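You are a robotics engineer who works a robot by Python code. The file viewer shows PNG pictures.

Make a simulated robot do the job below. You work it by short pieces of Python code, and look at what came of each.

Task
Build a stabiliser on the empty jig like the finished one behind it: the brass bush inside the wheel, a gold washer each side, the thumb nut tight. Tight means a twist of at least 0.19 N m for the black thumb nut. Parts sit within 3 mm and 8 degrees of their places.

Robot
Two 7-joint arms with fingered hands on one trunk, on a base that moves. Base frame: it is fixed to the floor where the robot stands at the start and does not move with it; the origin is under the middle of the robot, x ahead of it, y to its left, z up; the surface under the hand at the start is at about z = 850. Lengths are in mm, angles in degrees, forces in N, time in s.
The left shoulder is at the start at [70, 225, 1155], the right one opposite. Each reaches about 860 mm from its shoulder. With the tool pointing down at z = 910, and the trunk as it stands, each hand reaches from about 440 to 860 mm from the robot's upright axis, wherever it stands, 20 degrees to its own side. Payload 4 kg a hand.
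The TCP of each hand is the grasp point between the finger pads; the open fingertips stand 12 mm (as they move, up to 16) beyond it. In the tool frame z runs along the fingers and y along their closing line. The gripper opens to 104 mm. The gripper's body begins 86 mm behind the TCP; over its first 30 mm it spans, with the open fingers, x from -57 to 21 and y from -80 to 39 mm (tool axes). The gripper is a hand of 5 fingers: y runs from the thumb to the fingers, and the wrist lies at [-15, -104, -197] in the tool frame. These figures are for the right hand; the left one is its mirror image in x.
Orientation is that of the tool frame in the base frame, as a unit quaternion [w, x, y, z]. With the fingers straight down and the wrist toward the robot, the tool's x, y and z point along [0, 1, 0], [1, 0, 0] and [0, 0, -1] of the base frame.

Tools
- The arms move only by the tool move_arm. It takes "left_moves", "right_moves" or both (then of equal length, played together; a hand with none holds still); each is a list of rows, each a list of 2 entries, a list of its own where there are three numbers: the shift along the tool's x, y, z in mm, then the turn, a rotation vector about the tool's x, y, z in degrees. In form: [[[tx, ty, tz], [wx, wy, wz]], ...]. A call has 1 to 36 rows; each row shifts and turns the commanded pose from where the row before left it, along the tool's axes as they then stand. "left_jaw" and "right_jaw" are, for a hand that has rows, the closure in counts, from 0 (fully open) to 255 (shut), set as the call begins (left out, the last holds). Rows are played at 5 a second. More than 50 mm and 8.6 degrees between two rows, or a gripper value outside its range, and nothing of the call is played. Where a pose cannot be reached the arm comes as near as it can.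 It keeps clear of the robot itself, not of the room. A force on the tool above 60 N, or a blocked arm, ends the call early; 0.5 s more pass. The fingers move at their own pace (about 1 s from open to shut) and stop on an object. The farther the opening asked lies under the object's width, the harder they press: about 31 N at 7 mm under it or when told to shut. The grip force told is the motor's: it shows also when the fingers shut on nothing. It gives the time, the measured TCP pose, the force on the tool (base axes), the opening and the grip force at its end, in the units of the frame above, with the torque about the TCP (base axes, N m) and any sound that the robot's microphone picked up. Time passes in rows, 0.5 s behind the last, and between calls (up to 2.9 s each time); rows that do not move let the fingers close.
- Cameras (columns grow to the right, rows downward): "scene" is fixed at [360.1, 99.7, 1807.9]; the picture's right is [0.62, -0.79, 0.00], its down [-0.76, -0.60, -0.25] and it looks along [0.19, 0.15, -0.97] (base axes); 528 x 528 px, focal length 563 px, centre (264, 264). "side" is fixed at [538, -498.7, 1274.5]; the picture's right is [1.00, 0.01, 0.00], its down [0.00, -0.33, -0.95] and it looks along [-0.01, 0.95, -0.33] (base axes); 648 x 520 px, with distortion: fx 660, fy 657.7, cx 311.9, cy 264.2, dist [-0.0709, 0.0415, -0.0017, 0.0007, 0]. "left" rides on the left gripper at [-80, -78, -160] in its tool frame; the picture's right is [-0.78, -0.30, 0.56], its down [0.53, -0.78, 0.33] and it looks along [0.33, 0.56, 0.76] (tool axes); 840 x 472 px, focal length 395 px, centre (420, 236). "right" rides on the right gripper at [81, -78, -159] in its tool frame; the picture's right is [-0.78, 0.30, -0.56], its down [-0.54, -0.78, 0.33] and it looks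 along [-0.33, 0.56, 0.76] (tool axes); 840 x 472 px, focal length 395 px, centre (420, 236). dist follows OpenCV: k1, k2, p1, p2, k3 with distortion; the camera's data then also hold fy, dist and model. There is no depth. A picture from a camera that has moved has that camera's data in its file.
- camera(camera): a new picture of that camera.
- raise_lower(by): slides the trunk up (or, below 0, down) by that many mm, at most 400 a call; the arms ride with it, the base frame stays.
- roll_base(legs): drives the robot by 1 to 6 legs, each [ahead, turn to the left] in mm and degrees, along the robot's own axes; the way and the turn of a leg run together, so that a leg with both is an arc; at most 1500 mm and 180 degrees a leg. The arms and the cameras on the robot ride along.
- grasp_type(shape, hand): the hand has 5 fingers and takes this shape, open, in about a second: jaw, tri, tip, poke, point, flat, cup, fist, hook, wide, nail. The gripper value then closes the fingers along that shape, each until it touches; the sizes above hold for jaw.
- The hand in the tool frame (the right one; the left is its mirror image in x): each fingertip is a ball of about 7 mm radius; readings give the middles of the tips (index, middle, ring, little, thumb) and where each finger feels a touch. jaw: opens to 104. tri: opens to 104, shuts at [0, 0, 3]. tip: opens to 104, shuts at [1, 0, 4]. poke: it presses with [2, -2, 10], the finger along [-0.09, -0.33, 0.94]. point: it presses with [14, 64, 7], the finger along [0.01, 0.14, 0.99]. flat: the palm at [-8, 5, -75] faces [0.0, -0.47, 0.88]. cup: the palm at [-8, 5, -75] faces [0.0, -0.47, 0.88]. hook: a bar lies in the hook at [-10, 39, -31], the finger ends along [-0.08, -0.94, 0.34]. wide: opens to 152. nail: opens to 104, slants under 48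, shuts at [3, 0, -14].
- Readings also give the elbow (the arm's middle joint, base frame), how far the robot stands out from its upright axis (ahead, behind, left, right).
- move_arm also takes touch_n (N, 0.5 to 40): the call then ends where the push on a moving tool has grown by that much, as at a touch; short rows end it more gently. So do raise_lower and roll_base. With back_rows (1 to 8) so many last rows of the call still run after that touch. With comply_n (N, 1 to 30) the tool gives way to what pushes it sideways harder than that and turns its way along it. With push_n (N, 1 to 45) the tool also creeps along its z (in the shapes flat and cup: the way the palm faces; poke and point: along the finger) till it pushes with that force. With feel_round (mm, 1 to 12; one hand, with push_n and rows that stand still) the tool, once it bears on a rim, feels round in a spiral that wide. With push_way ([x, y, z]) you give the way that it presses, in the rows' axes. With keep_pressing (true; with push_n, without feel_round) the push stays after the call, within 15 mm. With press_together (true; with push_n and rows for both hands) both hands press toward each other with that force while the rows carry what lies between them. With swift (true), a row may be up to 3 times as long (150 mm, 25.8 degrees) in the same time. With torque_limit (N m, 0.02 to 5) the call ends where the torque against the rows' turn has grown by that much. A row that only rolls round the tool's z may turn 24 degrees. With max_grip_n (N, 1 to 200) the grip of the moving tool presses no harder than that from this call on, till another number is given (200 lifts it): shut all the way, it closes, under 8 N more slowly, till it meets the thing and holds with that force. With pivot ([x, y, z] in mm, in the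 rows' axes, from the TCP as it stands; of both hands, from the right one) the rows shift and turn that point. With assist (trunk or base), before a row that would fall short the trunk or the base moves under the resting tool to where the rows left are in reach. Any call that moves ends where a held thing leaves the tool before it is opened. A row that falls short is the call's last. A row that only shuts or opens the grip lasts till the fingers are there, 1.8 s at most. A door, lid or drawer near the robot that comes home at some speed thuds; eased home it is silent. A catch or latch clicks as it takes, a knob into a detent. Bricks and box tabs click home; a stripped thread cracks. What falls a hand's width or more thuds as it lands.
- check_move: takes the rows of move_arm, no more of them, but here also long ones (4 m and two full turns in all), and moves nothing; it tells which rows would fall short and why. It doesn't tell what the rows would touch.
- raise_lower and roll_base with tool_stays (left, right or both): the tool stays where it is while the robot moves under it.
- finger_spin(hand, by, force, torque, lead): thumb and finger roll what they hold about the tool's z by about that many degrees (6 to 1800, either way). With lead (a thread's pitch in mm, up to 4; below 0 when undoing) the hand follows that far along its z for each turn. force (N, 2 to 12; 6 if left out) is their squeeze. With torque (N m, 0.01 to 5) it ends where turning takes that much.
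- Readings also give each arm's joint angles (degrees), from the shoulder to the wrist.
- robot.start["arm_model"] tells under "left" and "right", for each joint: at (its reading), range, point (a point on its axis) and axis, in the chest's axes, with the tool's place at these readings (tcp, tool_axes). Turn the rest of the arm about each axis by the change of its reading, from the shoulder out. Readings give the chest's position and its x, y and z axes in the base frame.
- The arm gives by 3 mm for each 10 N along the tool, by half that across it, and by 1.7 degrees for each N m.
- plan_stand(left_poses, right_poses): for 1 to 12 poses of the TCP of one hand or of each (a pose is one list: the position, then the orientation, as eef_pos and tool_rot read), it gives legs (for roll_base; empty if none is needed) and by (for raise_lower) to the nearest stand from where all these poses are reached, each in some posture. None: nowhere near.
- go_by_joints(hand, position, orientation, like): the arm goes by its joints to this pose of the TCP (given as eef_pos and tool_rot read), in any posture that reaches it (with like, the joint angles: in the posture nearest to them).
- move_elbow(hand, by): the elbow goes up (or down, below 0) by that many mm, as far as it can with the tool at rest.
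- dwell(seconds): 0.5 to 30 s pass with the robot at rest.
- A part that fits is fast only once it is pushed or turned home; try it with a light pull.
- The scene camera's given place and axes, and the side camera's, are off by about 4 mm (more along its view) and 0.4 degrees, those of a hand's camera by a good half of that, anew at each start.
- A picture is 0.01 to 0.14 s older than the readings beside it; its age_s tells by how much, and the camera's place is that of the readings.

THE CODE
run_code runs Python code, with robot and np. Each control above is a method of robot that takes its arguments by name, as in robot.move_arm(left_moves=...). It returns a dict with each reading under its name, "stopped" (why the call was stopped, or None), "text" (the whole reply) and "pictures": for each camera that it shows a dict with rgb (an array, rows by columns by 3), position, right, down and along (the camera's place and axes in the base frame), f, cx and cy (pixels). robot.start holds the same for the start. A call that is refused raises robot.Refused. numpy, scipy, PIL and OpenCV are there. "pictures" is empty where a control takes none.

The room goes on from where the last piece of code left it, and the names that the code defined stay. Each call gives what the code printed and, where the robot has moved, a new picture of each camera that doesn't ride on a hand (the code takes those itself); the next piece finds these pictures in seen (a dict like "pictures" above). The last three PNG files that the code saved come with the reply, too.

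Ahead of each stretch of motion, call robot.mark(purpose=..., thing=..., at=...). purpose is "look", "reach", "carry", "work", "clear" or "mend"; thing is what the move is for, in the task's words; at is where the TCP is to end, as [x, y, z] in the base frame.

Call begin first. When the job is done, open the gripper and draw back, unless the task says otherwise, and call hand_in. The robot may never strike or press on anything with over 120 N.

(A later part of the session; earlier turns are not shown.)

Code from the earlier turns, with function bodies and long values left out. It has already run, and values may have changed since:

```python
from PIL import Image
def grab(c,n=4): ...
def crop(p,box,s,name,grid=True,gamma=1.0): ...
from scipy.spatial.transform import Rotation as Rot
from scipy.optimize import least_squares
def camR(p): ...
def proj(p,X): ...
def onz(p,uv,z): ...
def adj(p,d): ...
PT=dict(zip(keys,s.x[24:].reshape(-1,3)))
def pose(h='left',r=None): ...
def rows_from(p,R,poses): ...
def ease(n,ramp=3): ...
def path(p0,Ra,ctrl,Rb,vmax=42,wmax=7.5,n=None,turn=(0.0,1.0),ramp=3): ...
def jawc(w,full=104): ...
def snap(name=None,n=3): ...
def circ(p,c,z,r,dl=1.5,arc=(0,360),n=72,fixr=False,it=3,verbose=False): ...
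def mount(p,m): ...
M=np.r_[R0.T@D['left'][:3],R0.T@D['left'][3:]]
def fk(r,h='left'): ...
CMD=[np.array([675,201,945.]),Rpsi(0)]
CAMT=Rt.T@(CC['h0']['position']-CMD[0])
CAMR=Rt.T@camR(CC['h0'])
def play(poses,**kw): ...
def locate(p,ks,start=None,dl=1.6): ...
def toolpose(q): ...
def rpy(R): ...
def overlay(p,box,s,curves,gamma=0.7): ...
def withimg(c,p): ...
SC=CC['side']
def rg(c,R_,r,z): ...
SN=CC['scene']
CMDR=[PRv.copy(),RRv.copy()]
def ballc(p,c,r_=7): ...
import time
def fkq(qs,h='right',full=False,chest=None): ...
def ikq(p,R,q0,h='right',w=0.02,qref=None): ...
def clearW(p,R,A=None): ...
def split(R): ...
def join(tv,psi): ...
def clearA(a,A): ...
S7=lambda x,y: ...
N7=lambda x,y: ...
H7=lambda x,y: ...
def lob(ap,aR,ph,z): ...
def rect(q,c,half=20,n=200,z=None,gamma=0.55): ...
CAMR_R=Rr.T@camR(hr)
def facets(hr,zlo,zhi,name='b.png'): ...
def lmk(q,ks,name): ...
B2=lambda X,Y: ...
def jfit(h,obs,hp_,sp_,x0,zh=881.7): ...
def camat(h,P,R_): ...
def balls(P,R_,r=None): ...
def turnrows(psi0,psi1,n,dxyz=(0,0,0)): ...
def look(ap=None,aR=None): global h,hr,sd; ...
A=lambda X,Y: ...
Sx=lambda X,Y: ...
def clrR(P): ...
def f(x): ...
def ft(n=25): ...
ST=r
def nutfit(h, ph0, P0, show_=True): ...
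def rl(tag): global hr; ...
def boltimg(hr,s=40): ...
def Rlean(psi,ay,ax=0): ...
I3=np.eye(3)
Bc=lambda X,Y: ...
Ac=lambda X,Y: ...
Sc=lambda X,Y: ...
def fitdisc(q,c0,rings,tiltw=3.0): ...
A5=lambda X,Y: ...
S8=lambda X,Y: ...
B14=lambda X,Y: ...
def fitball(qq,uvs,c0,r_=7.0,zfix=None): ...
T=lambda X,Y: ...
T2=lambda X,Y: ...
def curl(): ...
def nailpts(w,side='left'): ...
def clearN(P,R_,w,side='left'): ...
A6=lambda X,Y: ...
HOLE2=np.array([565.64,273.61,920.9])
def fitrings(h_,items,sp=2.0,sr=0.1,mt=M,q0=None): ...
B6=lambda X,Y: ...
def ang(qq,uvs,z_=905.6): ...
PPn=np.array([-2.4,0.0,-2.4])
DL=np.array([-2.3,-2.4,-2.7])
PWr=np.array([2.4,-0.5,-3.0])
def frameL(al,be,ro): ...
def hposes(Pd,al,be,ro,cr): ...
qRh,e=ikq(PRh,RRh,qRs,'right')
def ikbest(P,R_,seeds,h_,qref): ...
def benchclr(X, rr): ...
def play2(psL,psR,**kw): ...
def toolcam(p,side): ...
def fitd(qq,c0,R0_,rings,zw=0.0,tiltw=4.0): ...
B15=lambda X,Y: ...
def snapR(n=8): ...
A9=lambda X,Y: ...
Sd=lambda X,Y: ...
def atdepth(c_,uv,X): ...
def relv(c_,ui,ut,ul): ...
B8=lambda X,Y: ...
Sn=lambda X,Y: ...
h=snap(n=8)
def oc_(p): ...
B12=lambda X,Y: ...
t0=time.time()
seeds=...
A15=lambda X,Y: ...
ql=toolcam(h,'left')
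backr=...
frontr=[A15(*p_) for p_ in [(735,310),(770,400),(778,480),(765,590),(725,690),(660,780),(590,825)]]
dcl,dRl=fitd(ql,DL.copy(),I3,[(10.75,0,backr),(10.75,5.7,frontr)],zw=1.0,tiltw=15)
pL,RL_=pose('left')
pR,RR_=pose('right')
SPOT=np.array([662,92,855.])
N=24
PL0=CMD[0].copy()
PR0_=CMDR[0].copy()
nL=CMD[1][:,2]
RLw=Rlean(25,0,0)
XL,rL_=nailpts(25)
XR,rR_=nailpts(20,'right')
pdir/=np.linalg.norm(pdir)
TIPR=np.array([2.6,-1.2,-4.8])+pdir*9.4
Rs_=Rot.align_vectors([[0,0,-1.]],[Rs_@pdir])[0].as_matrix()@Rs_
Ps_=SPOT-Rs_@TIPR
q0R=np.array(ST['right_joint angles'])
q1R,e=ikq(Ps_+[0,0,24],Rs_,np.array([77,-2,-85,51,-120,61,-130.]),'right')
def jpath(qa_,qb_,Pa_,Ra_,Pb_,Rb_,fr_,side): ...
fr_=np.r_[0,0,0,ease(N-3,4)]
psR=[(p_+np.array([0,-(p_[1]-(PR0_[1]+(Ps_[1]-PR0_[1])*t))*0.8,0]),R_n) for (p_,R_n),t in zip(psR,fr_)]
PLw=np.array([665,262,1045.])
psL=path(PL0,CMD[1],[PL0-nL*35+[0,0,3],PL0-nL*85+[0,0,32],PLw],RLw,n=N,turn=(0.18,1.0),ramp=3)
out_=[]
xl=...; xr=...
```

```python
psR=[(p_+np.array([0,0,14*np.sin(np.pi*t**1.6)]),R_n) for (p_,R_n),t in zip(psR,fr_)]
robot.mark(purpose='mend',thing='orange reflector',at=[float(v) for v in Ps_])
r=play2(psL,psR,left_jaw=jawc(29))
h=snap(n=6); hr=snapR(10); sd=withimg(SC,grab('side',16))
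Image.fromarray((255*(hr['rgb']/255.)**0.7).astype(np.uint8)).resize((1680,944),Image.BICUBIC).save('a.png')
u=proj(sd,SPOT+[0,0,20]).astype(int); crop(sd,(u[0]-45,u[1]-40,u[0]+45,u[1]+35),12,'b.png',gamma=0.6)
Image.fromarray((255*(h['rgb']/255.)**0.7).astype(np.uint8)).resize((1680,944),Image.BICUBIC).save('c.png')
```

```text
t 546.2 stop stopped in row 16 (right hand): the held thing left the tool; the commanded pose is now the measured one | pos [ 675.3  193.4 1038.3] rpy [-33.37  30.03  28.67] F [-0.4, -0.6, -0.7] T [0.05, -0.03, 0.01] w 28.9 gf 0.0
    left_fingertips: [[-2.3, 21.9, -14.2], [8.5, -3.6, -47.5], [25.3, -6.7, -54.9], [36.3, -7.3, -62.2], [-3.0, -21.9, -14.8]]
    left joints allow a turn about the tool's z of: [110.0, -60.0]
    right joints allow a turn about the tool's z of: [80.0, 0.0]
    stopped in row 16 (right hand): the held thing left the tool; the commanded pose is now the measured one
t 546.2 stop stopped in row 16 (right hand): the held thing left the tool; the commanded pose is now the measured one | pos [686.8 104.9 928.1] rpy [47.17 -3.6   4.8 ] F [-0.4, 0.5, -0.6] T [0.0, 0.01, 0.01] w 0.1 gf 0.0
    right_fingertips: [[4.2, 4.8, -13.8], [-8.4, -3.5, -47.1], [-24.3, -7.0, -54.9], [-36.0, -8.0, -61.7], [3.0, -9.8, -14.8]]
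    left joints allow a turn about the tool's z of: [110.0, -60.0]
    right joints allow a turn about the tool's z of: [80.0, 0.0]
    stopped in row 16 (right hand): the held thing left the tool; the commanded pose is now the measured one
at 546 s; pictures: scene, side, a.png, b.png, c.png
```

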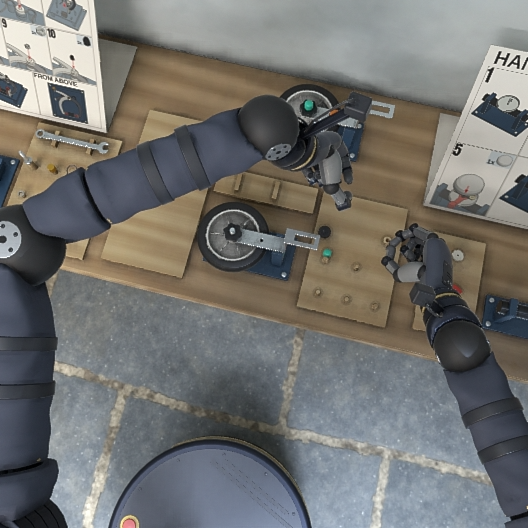

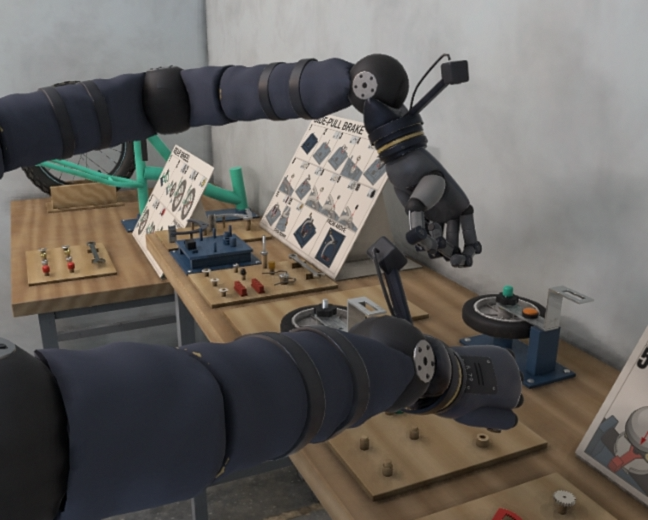

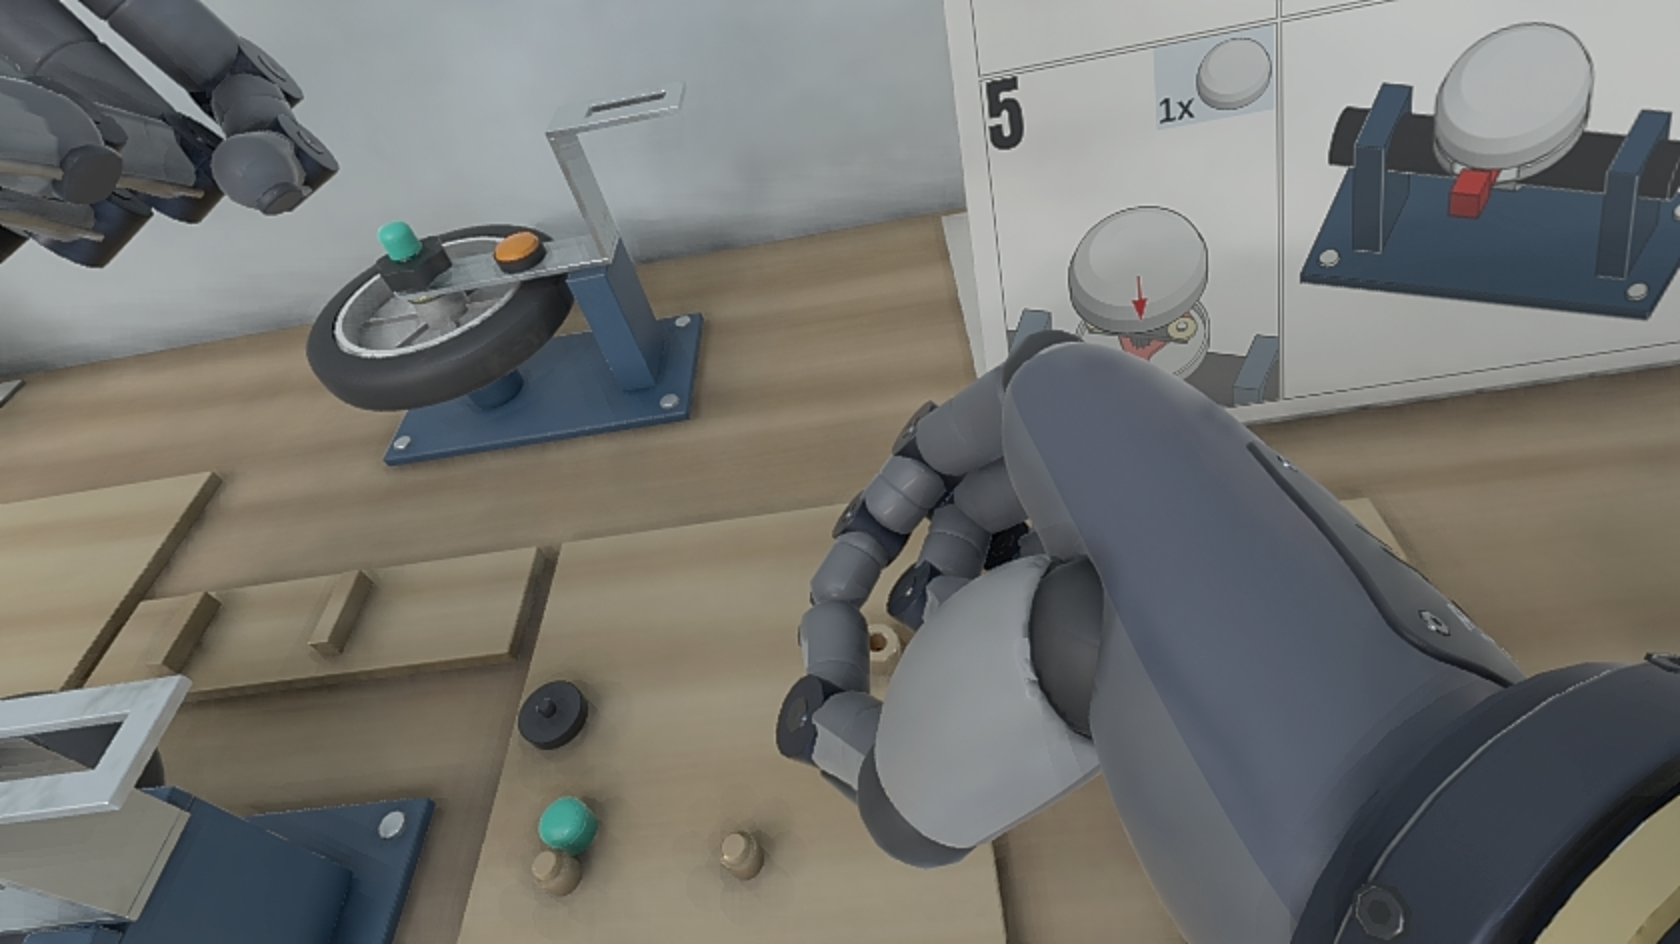

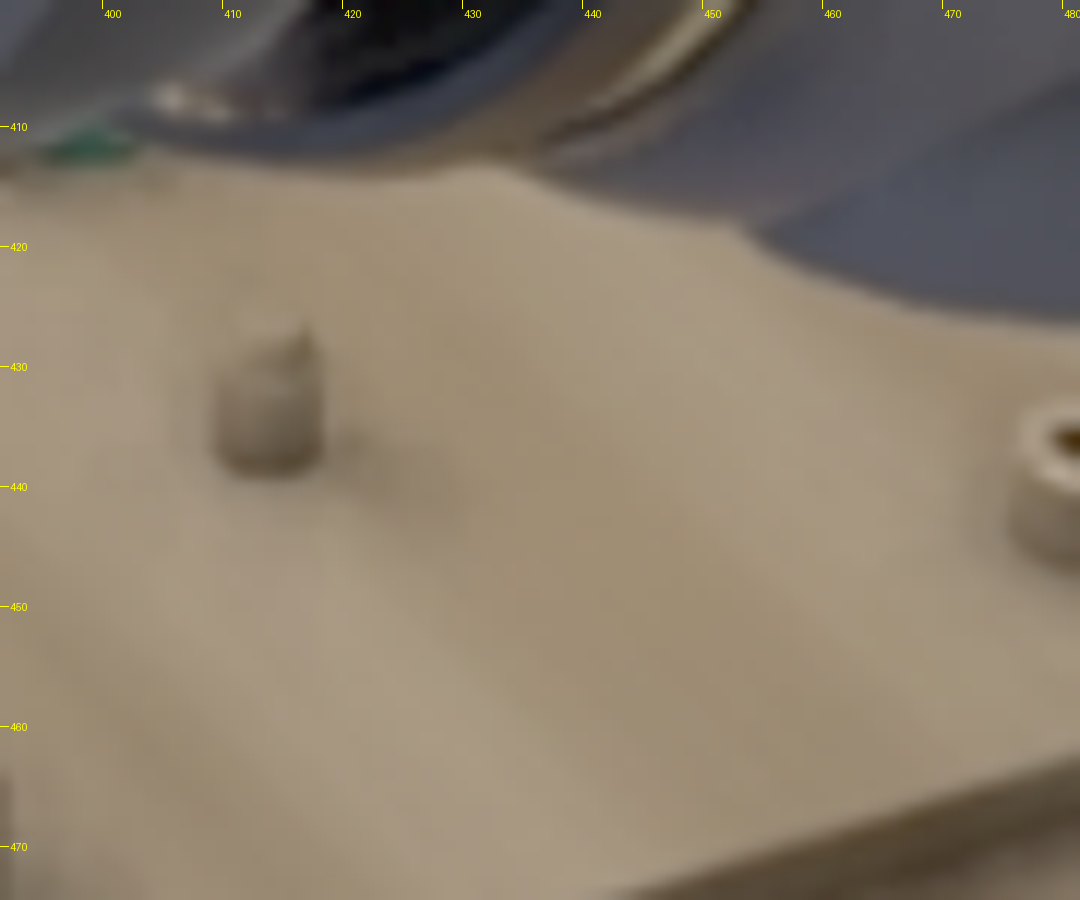

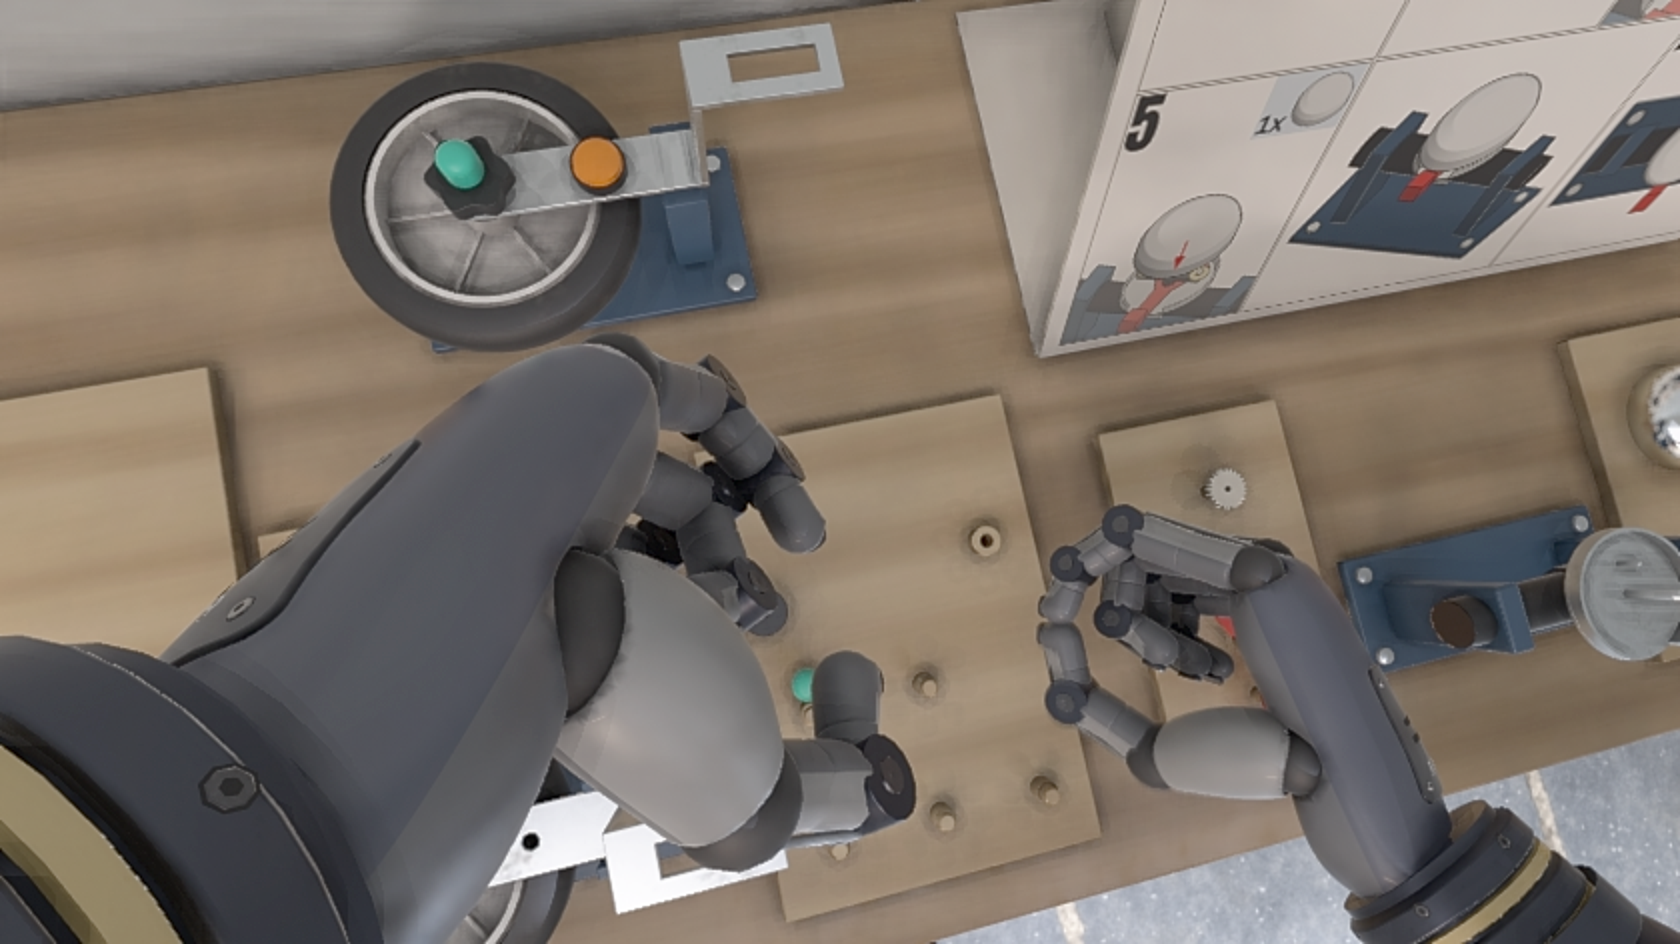

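```python
CAMT_R=np.array([81.0,-78.6,-160.0])
def camfrom(p,side,P=None,R_=None):
    P=p['tcp'] if P is None else P; R_=p['Rt'] if R_ is None else R_
    T_,C_=(CAMT,CAMR) if side=='left' else (CAMT_R,CAMR_R)
    q_=dict(p); q_['position']=P+R_@T_; q_['right'],q_['down'],q_['along']=(R_@C_).T; return q_
def tpose(q_,side):
    T_,C_=(CAMT,CAMR) if side=='left' else (CAMT_R,CAMR_R)
    R_=camR(q_)@C_.T; return q_['position']-R_@T_,R_
def fitobs(q0,obs,sp=3.0,sr=0.3):
    f=lambda x: np.r_[x[:3]/sp,x[3:]/sr,np.concatenate([(proj(adj(q0,x),X)-uv)/0.5 for X,uv in obs])]
    s=least_squares(f,np.zeros(6),loss='soft_l1'); print('d',s.x,'res',np.round(s.fun[6:]*.5,1)); return adj(q0,s.x)
HO=np.array([714.6,112.8,864.5]); PT['ho']=HO
qr=fitobs(camfrom(hr,'right'),[(PT['jC'],B2(392,824)),(PT['p3'],B2(735,843)),(PT['p4'],B2(545,861)),(PT['mB'],B2(402,441)),(PT['mD'],B2(669,400)),(PT['mC'],B2(683,321)),(HO,B2(879,639)),(PT['mrefl'],B2(516,246))])
tpR,tRR=tpose(qr,'right'); print('right',tpR,rpy(tRR),hr['tcp'],rpy(hr['Rt']))
c,rr,e=circ(qr,onz(qr,B2(550,712),863.2),863.2,10.7,1.5); print('disc',c,rr,e); RF2=c
ql=fitobs(mount(h,M),[(PT['p3'],B2(929,688)),(PT['p2'],B2(947,821)),(HO,B2(985,540)),(PT['mD'],B2(735,283)),(PT['mrefl'],B2(597,161)),(HOLE2,B2(530,841))],sp=1.5,sr=0.1)
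tp,tR=toolpose(ql); print('left',tp,rpy(tR),h['tcp'])
sc=withimg(SN,grab('scene',12)); u=proj(sc,RF2).astype(int)
overlay(sc,(u[0]-35,u[1]-30,u[0]+35,u[1]+40),12,[(rg(RF2,I3,10.7,0),'red'),(rg(PT['cap'],I3,6.7,-3),'red')]).save('a.png')
overlay(qr,(240,325,320,455),8,[(rg(RF2,I3,10.7,0),'red'),(rg(RF2,I3,2,3.5),'yellow'),(rg(PT['cap'],I3,6.7,-3),'red')],gamma=0.5).save('b.png')
for psi in (-60,-70,-80,-90):
    R_=Rlean(psi,0); P=RF2-R_@PPn; c=clearN(P,R_,13); print(psi,c['tab'],c['upr'],c['tyre'],np.round(ikq(P,R_,np.array([88,72,-99,106,97,-41,-40.]),'left')[0]),ikq(P,R_,np.array([88,72,-99,106,97,-41,-40.]),'left')[1].round(1))
```

```text
d [-0.91  0.78 -3.49  0.08 -0.12 -0.32] res [-0.3 -1.   0.2 -0.4  0.4  0.6  0.3  0.7  0.1  0.1  0.3 -0.1 -1.5  1.3 -0.4 -0.7]
right [686.6  105.42 924.88] [47.25 -3.72  4.47] [686.8 104.9 928.1] [47.17 -3.6   4.8 ]
disc [659.51 207.64 863.2 ] 10.854569936986547 0.05745523991772891
d [-0.54  2.66 -0.69  0.05 -0.01 -0.1 ] res [-0.5 -0.5 -0.3  0.7 -0.1  1.1  0.5 -0.5 -0.2 -0.   0.4 -0.1]
left [ 673.27  195.4  1038.02] [-33.47  30.03  28.59] [ 675.3  193.4 1038.3]
-60 19.0 19.3 36.2 [ 81.  39. -92.  63. 113. -51. -46.] 0.0
-70 27.6 28.3 37.6 [ 79.  36. -89.  56. 117. -59. -60.] 0.0
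-80 27.7 37.0 41.8 [ 79.  31. -86.  47. 120. -68. -73.] 0.0
-90 26.9 45.2 49.2 [ 79.  26. -84.  37. 121. -77. -86.] 0.0
at 546 s; pictures: a.png, b.png
```

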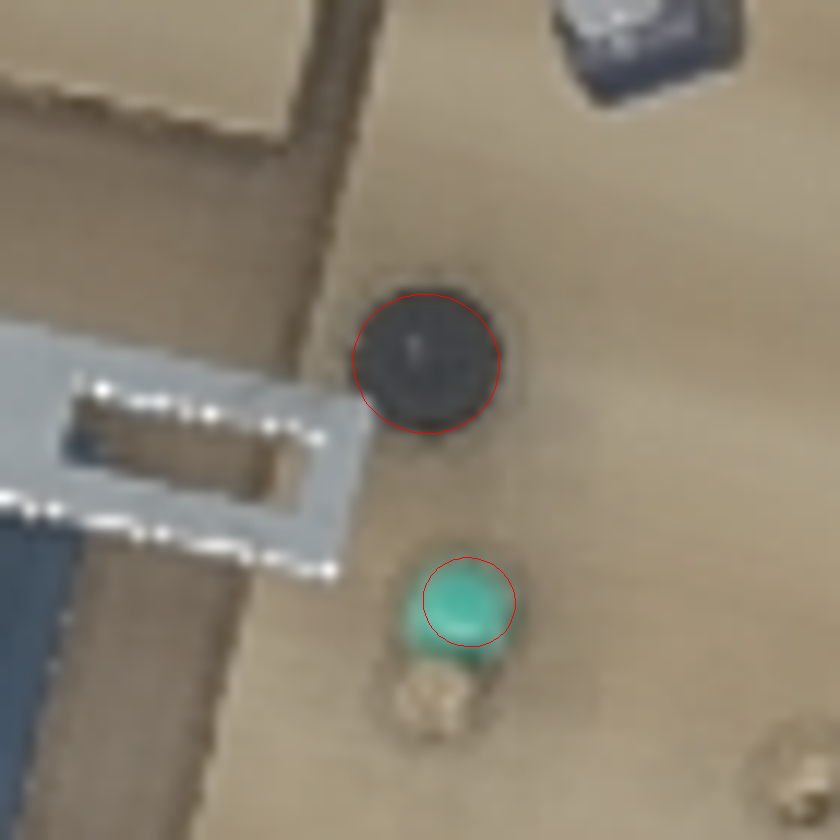

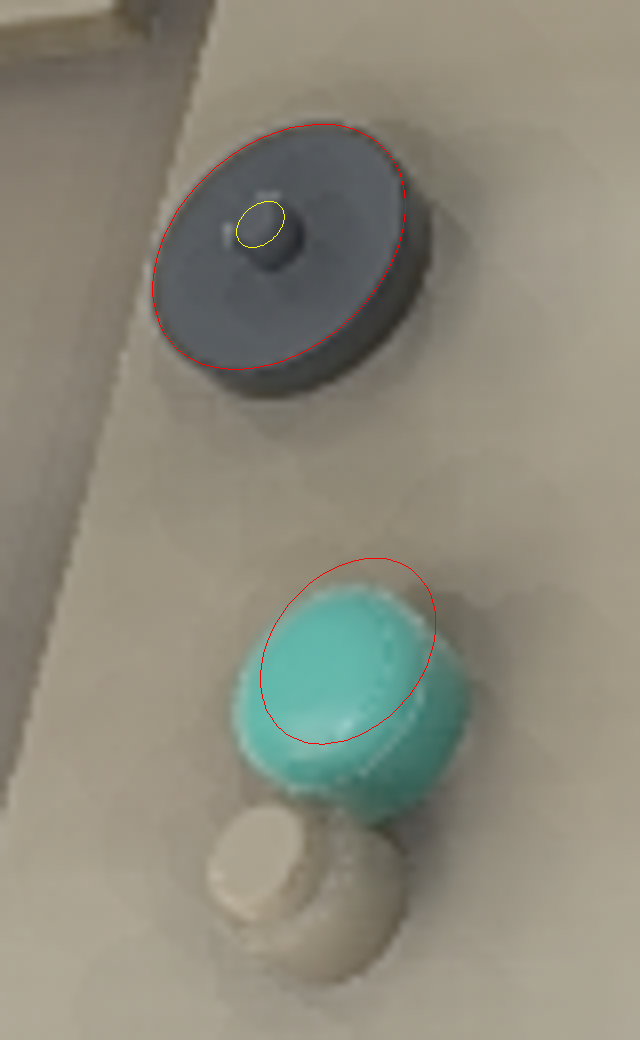

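```python
print(ST['left_joint angles'],ST['right_joint angles'])
CMD[0]=np.array([673.9,194.8,1038.1]); CMD[1]=pose('left')[1]
CMDR[0]=tpR.copy(); CMDR[1]=pose('right')[1]
PPn=np.array([-2.4,0.0,-2.4])
RLp=Rlean(-70,0,-0.5); PLp=RF2-RLp@PPn
N=22
PL0=CMD[0].copy()
psL=path(PL0,CMD[1],[PL0+[12,5,-20],PLp+[14,6,110],PLp+[5,2,50],PLp+[0,0,16]],RLp,n=N,turn=(0.0,0.55),ramp=4)
RRw=Rlean(5,0); PRw=np.array([650,-45,985.])
q0R=np.array(ST['right_joint angles']); qwR,e=ikq(PRw,RRw,np.array([95,15,-80,80,-115,85,-115.]),'right'); print(qwR,e)
psR=jpath(q0R,qwR,CMDR[0],CMDR[1],PRw,RRw,np.r_[ease(N-8,3),np.ones(8)],'right')
def simboth(psL,psR,wl=20,wr=20,verbose=True):
    xl=np.array(ST['left_joint angles']); xr=np.array(ST['right_joint angles']); XL,rL_=nailpts(wl); XR,rR_=nailpts(wr,'right')
    for (pl,Rl_),(pr_,Rr_) in zip(psL,psR):
        xl,e1=ikq(pl,Rl_,xl,'left'); xr,e2=ikq(pr_,Rr_,xr,'right')
        JL=fkq(xl,'left',True)[2]; JR=fkq(xr,'right',True)[2]
        AL=np.r_[pl+XL@Rl_.T,np.linspace(JL[3],JL[5],8)]; aL=np.r_[rL_,[48]*8]; AR_=np.r_[pr_+XR@Rr_.T,np.linspace(JR[3],JR[5],8)]; aR_=np.r_[rR_,[48]*8]
        dd=(np.linalg.norm(AL[:,None]-AR_[None],axis=2)-aL[:,None]-aR_[None]).min()
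        print(np.round(pl),np.round(pr_),'jig',min(clearN(pl,Rl_,wl).values()),min(clearN(pr_,Rr_,wr,'right').values()),'bench',round(benchclr(AL,aL)),round(benchclr(AR_,aR_)),'hands',round(dd),'ik',round(float(max(e1,e2)),1))
    print(np.round(xl),np.round(xr))
    rl_,rr__=rows_from(CMD[0],CMD[1],psL),rows_from(CMDR[0],CMDR[1],psR)
    print('max row',max(np.linalg.norm(x[0]) for x in rl_+rr__).round(1),max(np.linalg.norm(x[1]) for x in rl_+rr__).round(1))
    print(robot.check_move(left_moves=rl_,right_moves=rr__)['text'].split('left fingertips')[0])
print(np.degrees(Rot.from_matrix(CMD[1].T@RLp).magnitude()))
simboth(psL,psR)
```

```text
[99.5, 41.5, -93.8, 71.2, 100.3, -66.4, 76.5] [84.7, 14.3, -102.4, 67.4, -108.6, 16.7, -100.5]
[  89.3    22.43  -84.49   84.3  -122.56   75.15 -120.45] 0.002114185979950184
113.72224531555482
[ 675.  195. 1037.] [686. 104. 925.] jig 84.3 115.5 bench 158 45 hands 136 ik 0.0
[ 676.  196. 1034.] [685.  99. 925.] jig 82.2 118.2 bench 156 48 hands 136 ik 0.0
[ 678.  197. 1028.] [682.  91. 925.] jig 78.7 123.2 bench 153 52 hands 137 ik 0.0
[ 680.  199. 1021.] [680.  81. 927.] jig 73.6 129.9 bench 148 58 hands 138 ik 0.0
[ 681.  202. 1012.] [677.  69. 929.] jig 67.9 137.2 bench 141 61 hands 141 ik 0.0
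[ 681.  204. 1003.] [674.  57. 933.] jig 62.6 145.3 bench 134 65 hands 139 ik 0.0
[680. 206. 994.] [671.  44. 938.] jig 58.1 154.5 bench 126 70 hands 132 ik 0.0
[679. 207. 985.] [668.  30. 944.] jig 54.7 164.9 bench 118 77 hands 129 ik 0.0
[678. 209. 977.] [665.  15. 951.] jig 52.8 176.4 bench 110 84 hands 133 ik 0.0
[676. 210. 968.] [661.  -1. 959.] jig 52.3 189.1 bench 101 92 hands 142 ik 0.0
[674. 210. 959.] [657. -18. 968.] jig 52.3 198.3 bench 92 101 hands 156 ik 0.0
[673. 211. 950.] [654. -32. 977.] jig 53.1 204.2 bench 83 110 hands 160 ik 0.0
[672. 211. 941.] [651. -42. 983.] jig 52.1 208.1 bench 74 116 hands 168 ik 0.0
[670. 211. 932.] [650. -45. 985.] jig 49.1 209.6 bench 65 118 hands 174 ik 0.0
[669. 211. 923.] [650. -45. 985.] jig 46.3 209.6 bench 56 118 hands 178 ik 0.0
[667. 210. 914.] [650. -45. 985.] jig 39.7 209.6 bench 47 118 hands 182 ik 0.0
[666. 210. 905.] [650. -45. 985.] jig 34.3 209.6 bench 38 118 hands 186 ik 0.0
[665. 210. 896.] [650. -45. 985.] jig 30.7 209.6 bench 29 118 hands 188 ik 0.0
[663. 209. 888.] [650. -45. 985.] jig 29.2 209.6 bench 20 118 hands 191 ik 0.0
[663. 209. 882.] [650. -45. 985.] jig 28.2 209.6 bench 15 118 hands 193 ik 0.0
[662. 209. 878.] [650. -45. 985.] jig 27.7 209.6 bench 11 118 hands 194 ik 0.0
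[662. 208. 877.] [650. -45. 985.] jig 27.5 209.6 bench 10 118 hands 195 ik 0.0
[ 77.  36. -79.  57. 110. -64. -58.] [ 110.   19. -114.   84. -105.   56. -112.]
max row 19.2 11.4
every row is in reach
at 546 s; pictures: scene, side
```

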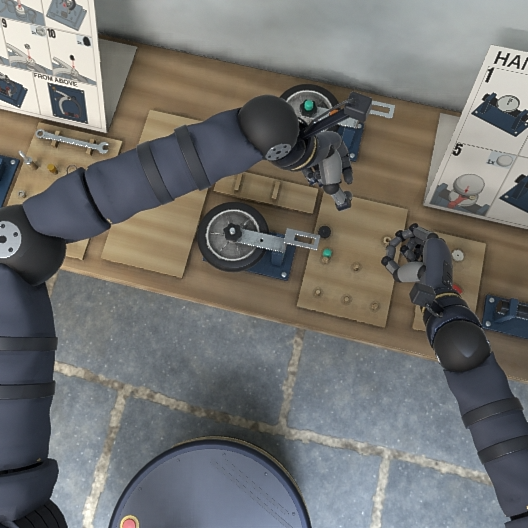

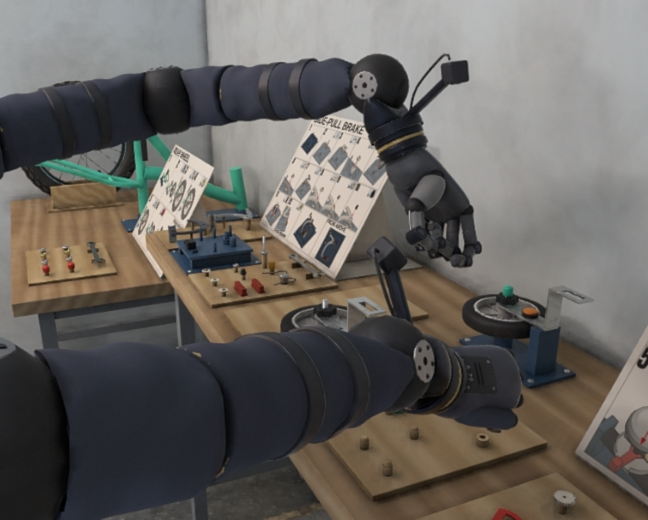

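```python
psL=path(PL0,CMD[1],[PL0+[12,5,-10],PLp+[16,6,115],PLp+[5,2,50],PLp+[0,0,12]],RLp,n=N,turn=(0.0,0.8),ramp=4)
cl=[min(clearN(p_,R_n,20).values()) for p_,R_n in psL]; print(cl); assert min(cl)>18
robot.mark(purpose='mend',thing='orange reflector',at=[float(v) for v in PLp])
r=play2(psL,psR,left_jaw=jawc(13),right_jaw=jawc(13))
h=snap(n=8); sd=withimg(SC,grab('side',16))
Image.fromarray((255*(h['rgb']/255.)**0.7).astype(np.uint8)).resize((1680,944),Image.BICUBIC).save('a.png')
u=proj(sd,RF2).astype(int); print(u); overlay(sd,(u[0]-40,u[1]-40,u[0]+40,u[1]+25),12,[(rg(RF2,I3,10.7,0),'red')],gamma=0.6).save('b.png')
```

```text
[84.7, 83.6, 80.7, 75.5, 69.4, 63.5, 58.1, 53.8, 50.2, 46.7, 44.8, 44.6, 44.2, 43.3, 43.8, 40.1, 33.1, 30.3, 29.1, 28.2, 27.7, 27.5]
t 551.2 stop None | pos [661.4 206.4 872. ] rpy [ -0.16  -0.9  -69.96] F [0.1, -0.4, -0.3] T [0.03, -0.04, 0.02] w 13.8 gf 0.0
    left_fingertips: [[-2.9, 14.0, -14.5], [8.5, -3.6, -47.5], [25.3, -6.7, -54.9], [37.2, -8.5, -61.6], [-2.0, -15.0, -14.5]]
    left joints allow a turn about the tool's z of: [30.0, -180.0]
    right joints allow a turn about the tool's z of: [100.0, -40.0]
t 551.2 stop None | pos [647.4 -43.1 988.6] rpy [-0.09 -0.24  4.94] F [0.2, -0.1, -0.3] T [0.03, -0.01, 0.03] w 14.1 gf 0.1
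    right_fingertips: [[2.6, 14.4, -14.6], [-9.0, -3.8, -47.2], [-24.6, -7.1, -56.6], [-37.0, -8.3, -61.3], [2.6, -13.9, -15.7]]
    left joints allow a turn about the tool's z of: [30.0, -180.0]
    right joints allow a turn about the tool's z of: [100.0, -40.0]
[418 393]
at 551 s; pictures: scene, side, a.png, b.png
```

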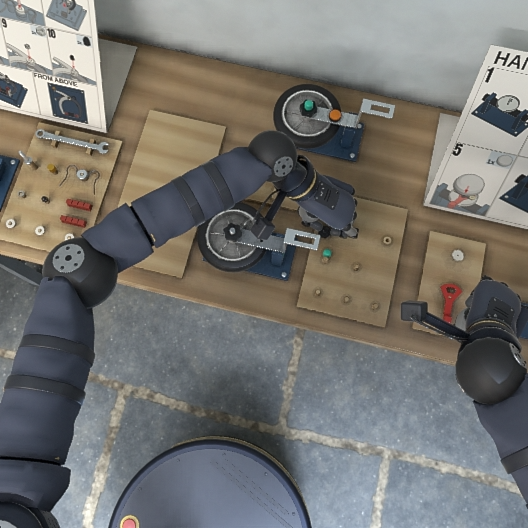

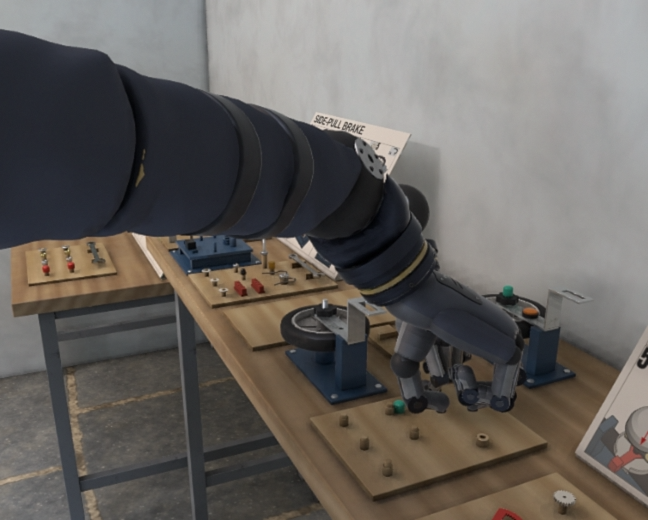

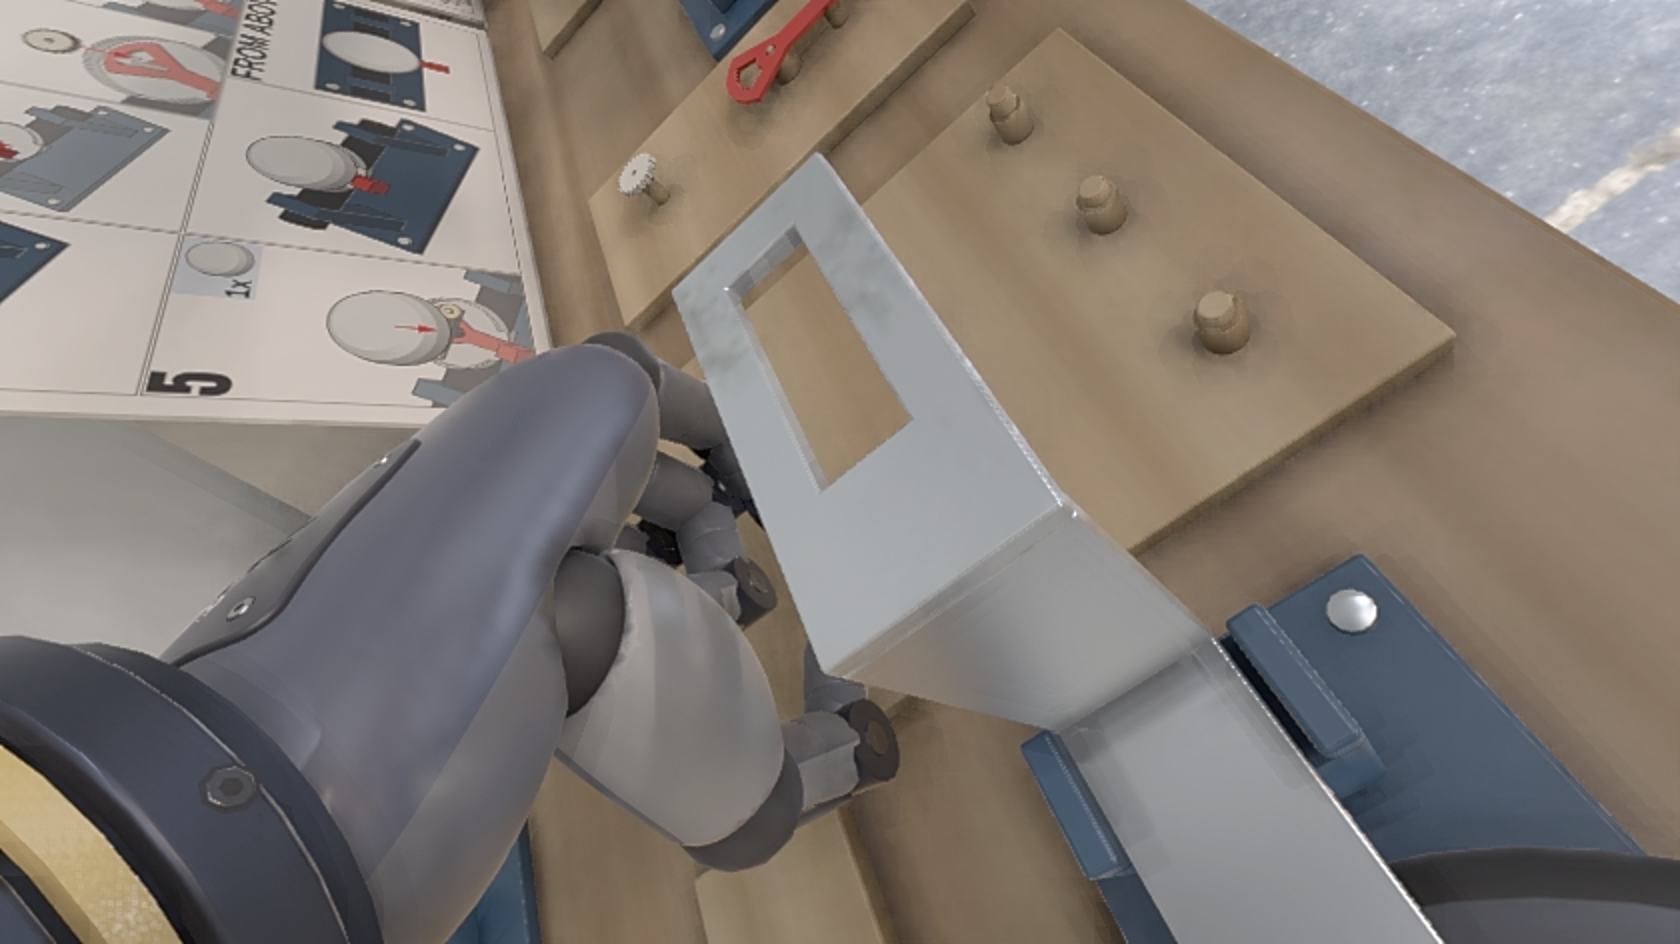

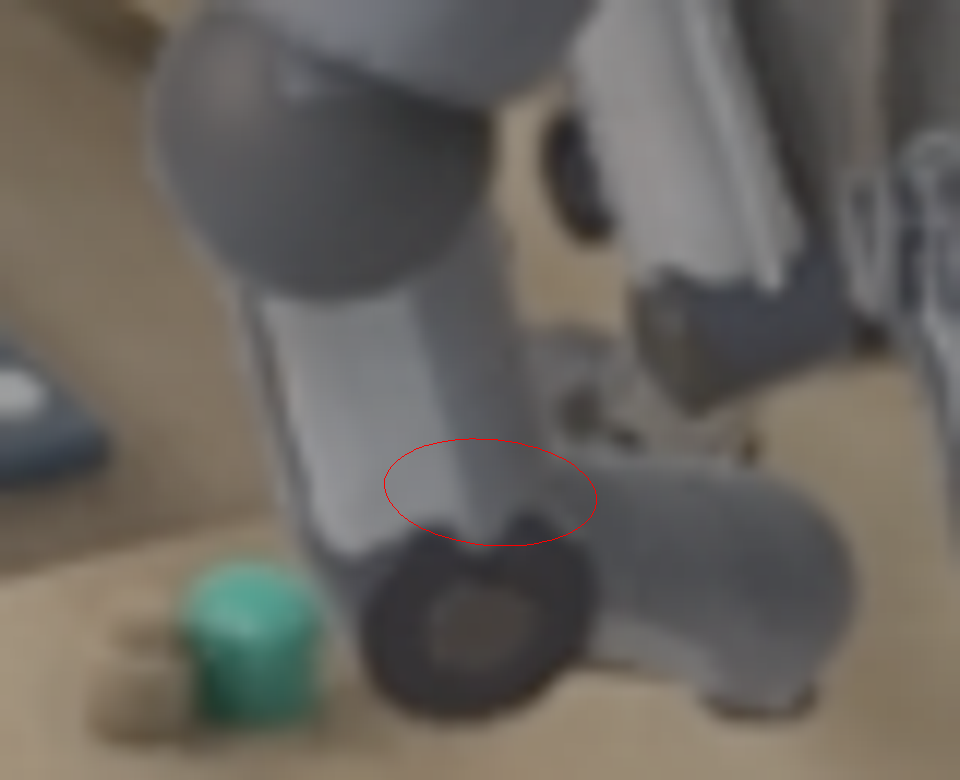

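```python
q=locate(h,['jD','p1','p2'],dl=2.2); tp,tR=toolpose(q); print(tp,rpy(tR),CMD[0],fk(ST)[0])
hr=snapR(10); sc=withimg(SN,grab('scene',16))
Image.fromarray((255*(hr['rgb']/255.)**0.7).astype(np.uint8)).resize((1680,944),Image.BICUBIC).save('a.png')
u=proj(sc,RF2).astype(int)
overlay(sc,(u[0]-35,u[1]-30,u[0]+35,u[1]+30),14,[(rg(RF2,I3,10.7,0),'red')]+[(ballc(sc,b_),'yellow') for b_ in balls(tp,tR)],gamma=0.55).save('b.png')
BX=lmk(q,['jD','p1','p2'],'c.png')
```

```text
jD [ 0.34 -0.21] 0.05;   p1 [ 0.25 -1.16] 0.09;   p2 [ 0.4  -0.69] 0.09;
  d [-0.3   0.1  -0.78 -0.    0.    0.01] res 1.1284736500431904 tcp [661.8  208.88 872.75] cmd [661.78 208.44 872.8 ]
[661.61 207.67 872.99] [ -0.27  -0.94 -69.91] [661.78 208.44 872.8 ] [661.64 207.2  871.95]
at 551 s; pictures: a.png, b.png, c.png
```

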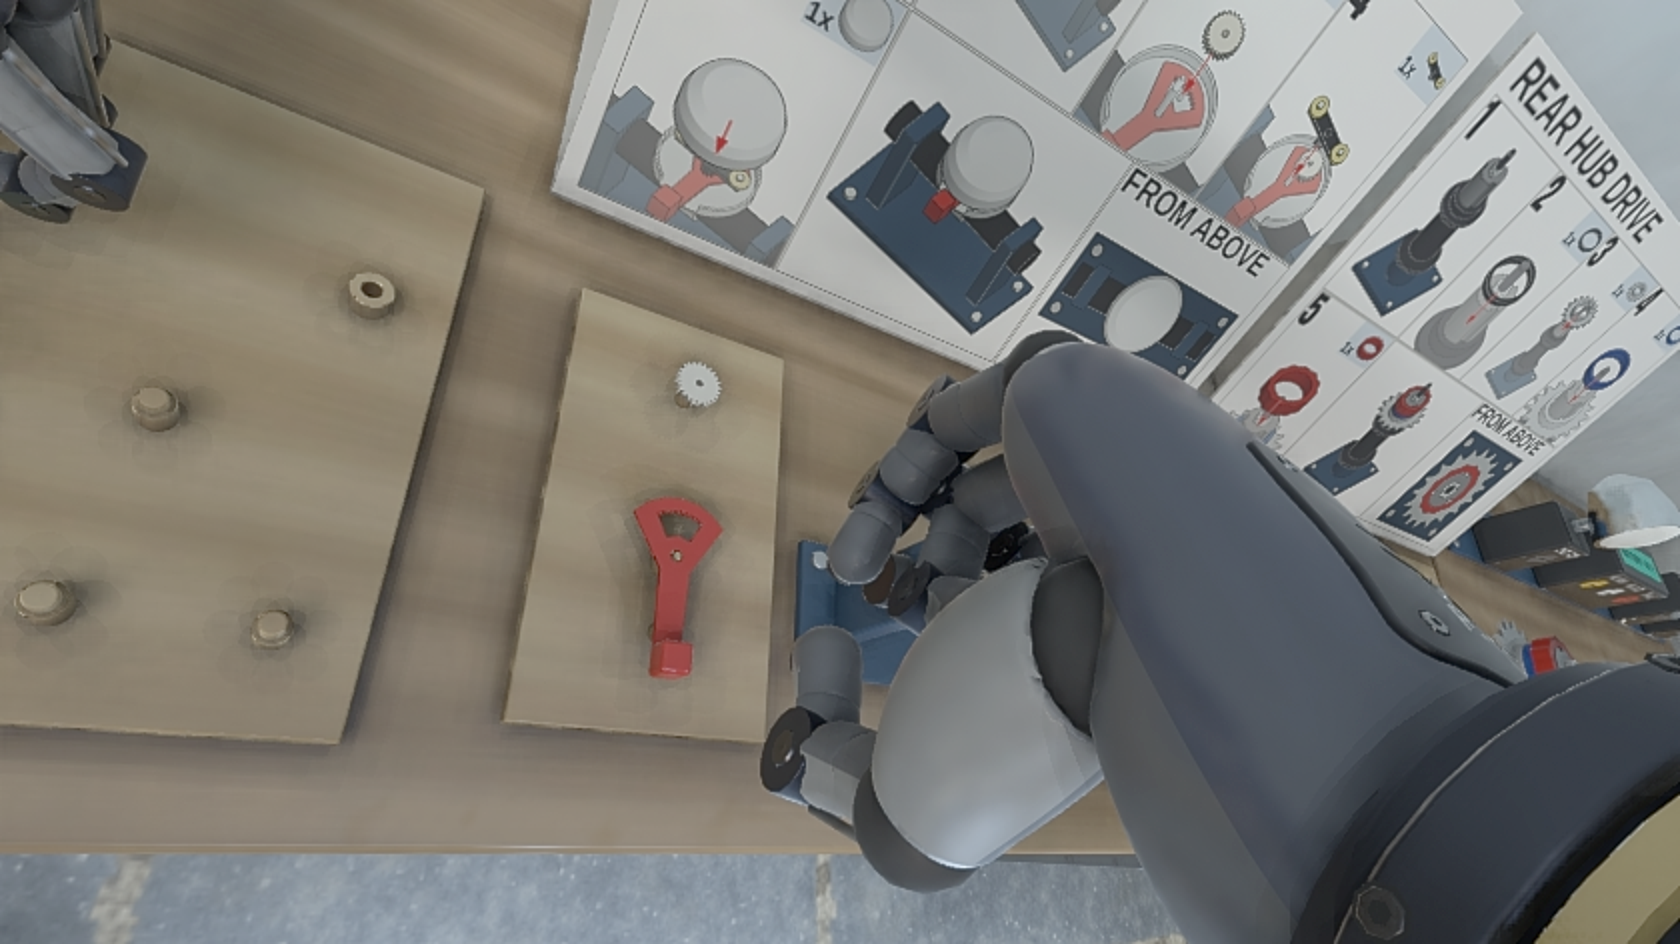

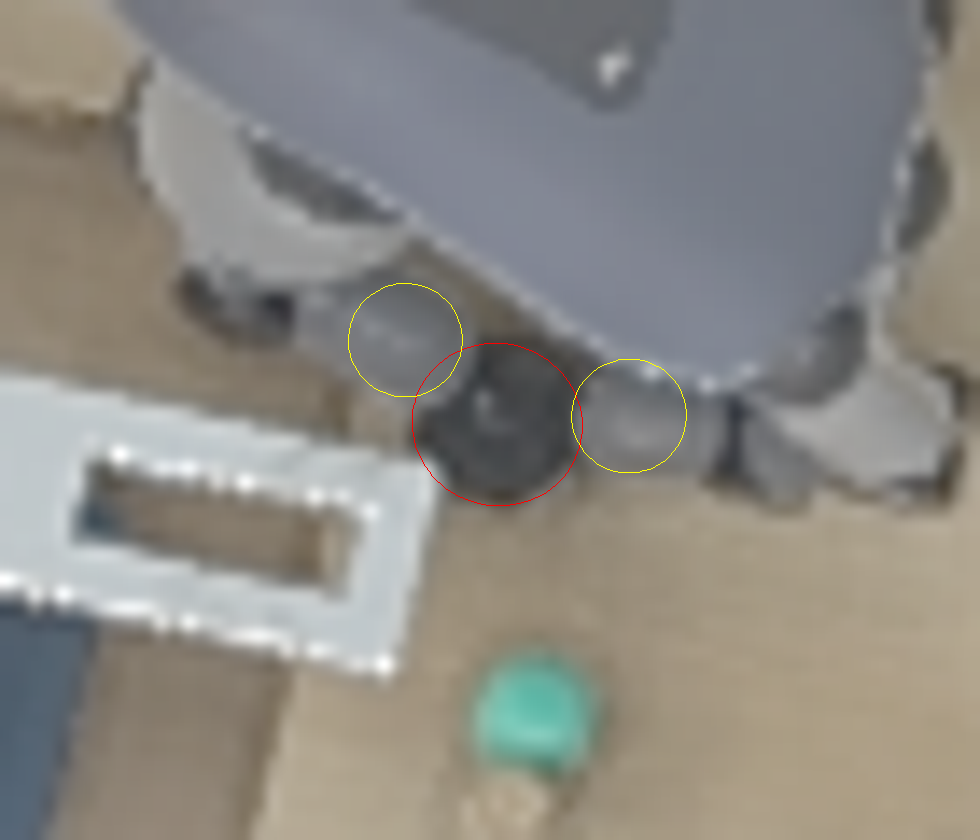

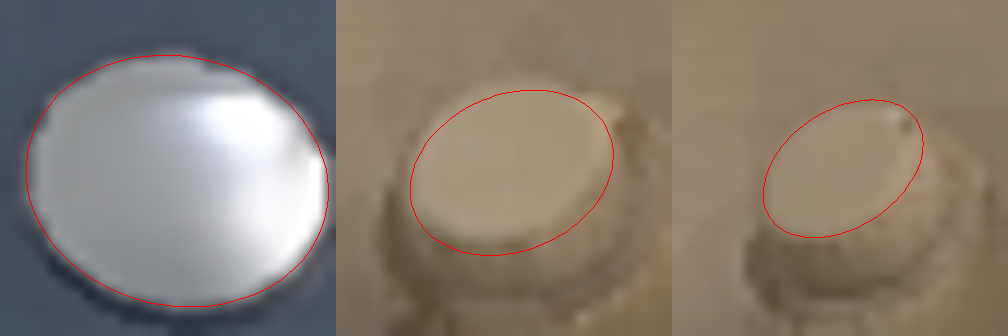

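```python
P0=CMD[0]+np.array([0.4,0.5,0]); f0=fk(ST)[0].copy()
ps=[(P0+[0,0,-dz],CMD[1]) for dz in (2,5.5,8.5,10.5,11.8,12.7,13.4,13.4,13.4,13.4)]
r=play(ps,touch_n=2.0); print(fk(r)[0]-f0)
sc=withimg(SN,grab('scene',16))
overlay(sc,(u[0]-35,u[1]-30,u[0]+35,u[1]+30),14,[(rg(RF2,I3,10.7,0),'red')],gamma=0.55).save('b.png')
```

```text
t 553.4 stop None | pos [662.  206.4 860.2] rpy [ -0.16  -0.9  -69.96] F [-0.1, 0.3, 0.9] T [0.0, 0.0, -0.06] w 13.8 gf 0.1
    left_mean force: [0.24, -0.11, 0.27]
    left_fingertips: [[-2.9, 14.0, -14.5], [8.5, -3.6, -47.5], [25.3, -6.7, -54.9], [37.2, -8.5, -61.6], [-2.0, -15.0, -14.5]]
    left_touch: [-, -, -, -, [1.1, -8.9, -7.4]]
    left joints allow a turn about the tool's z of: [30.0, -180.0]
   cmd [662.18 208.94 859.4 ] fk [661.94 206.9  860.17]
[  0.3   -0.3  -11.78]
at 553 s; pictures: scene, side, b.png
```

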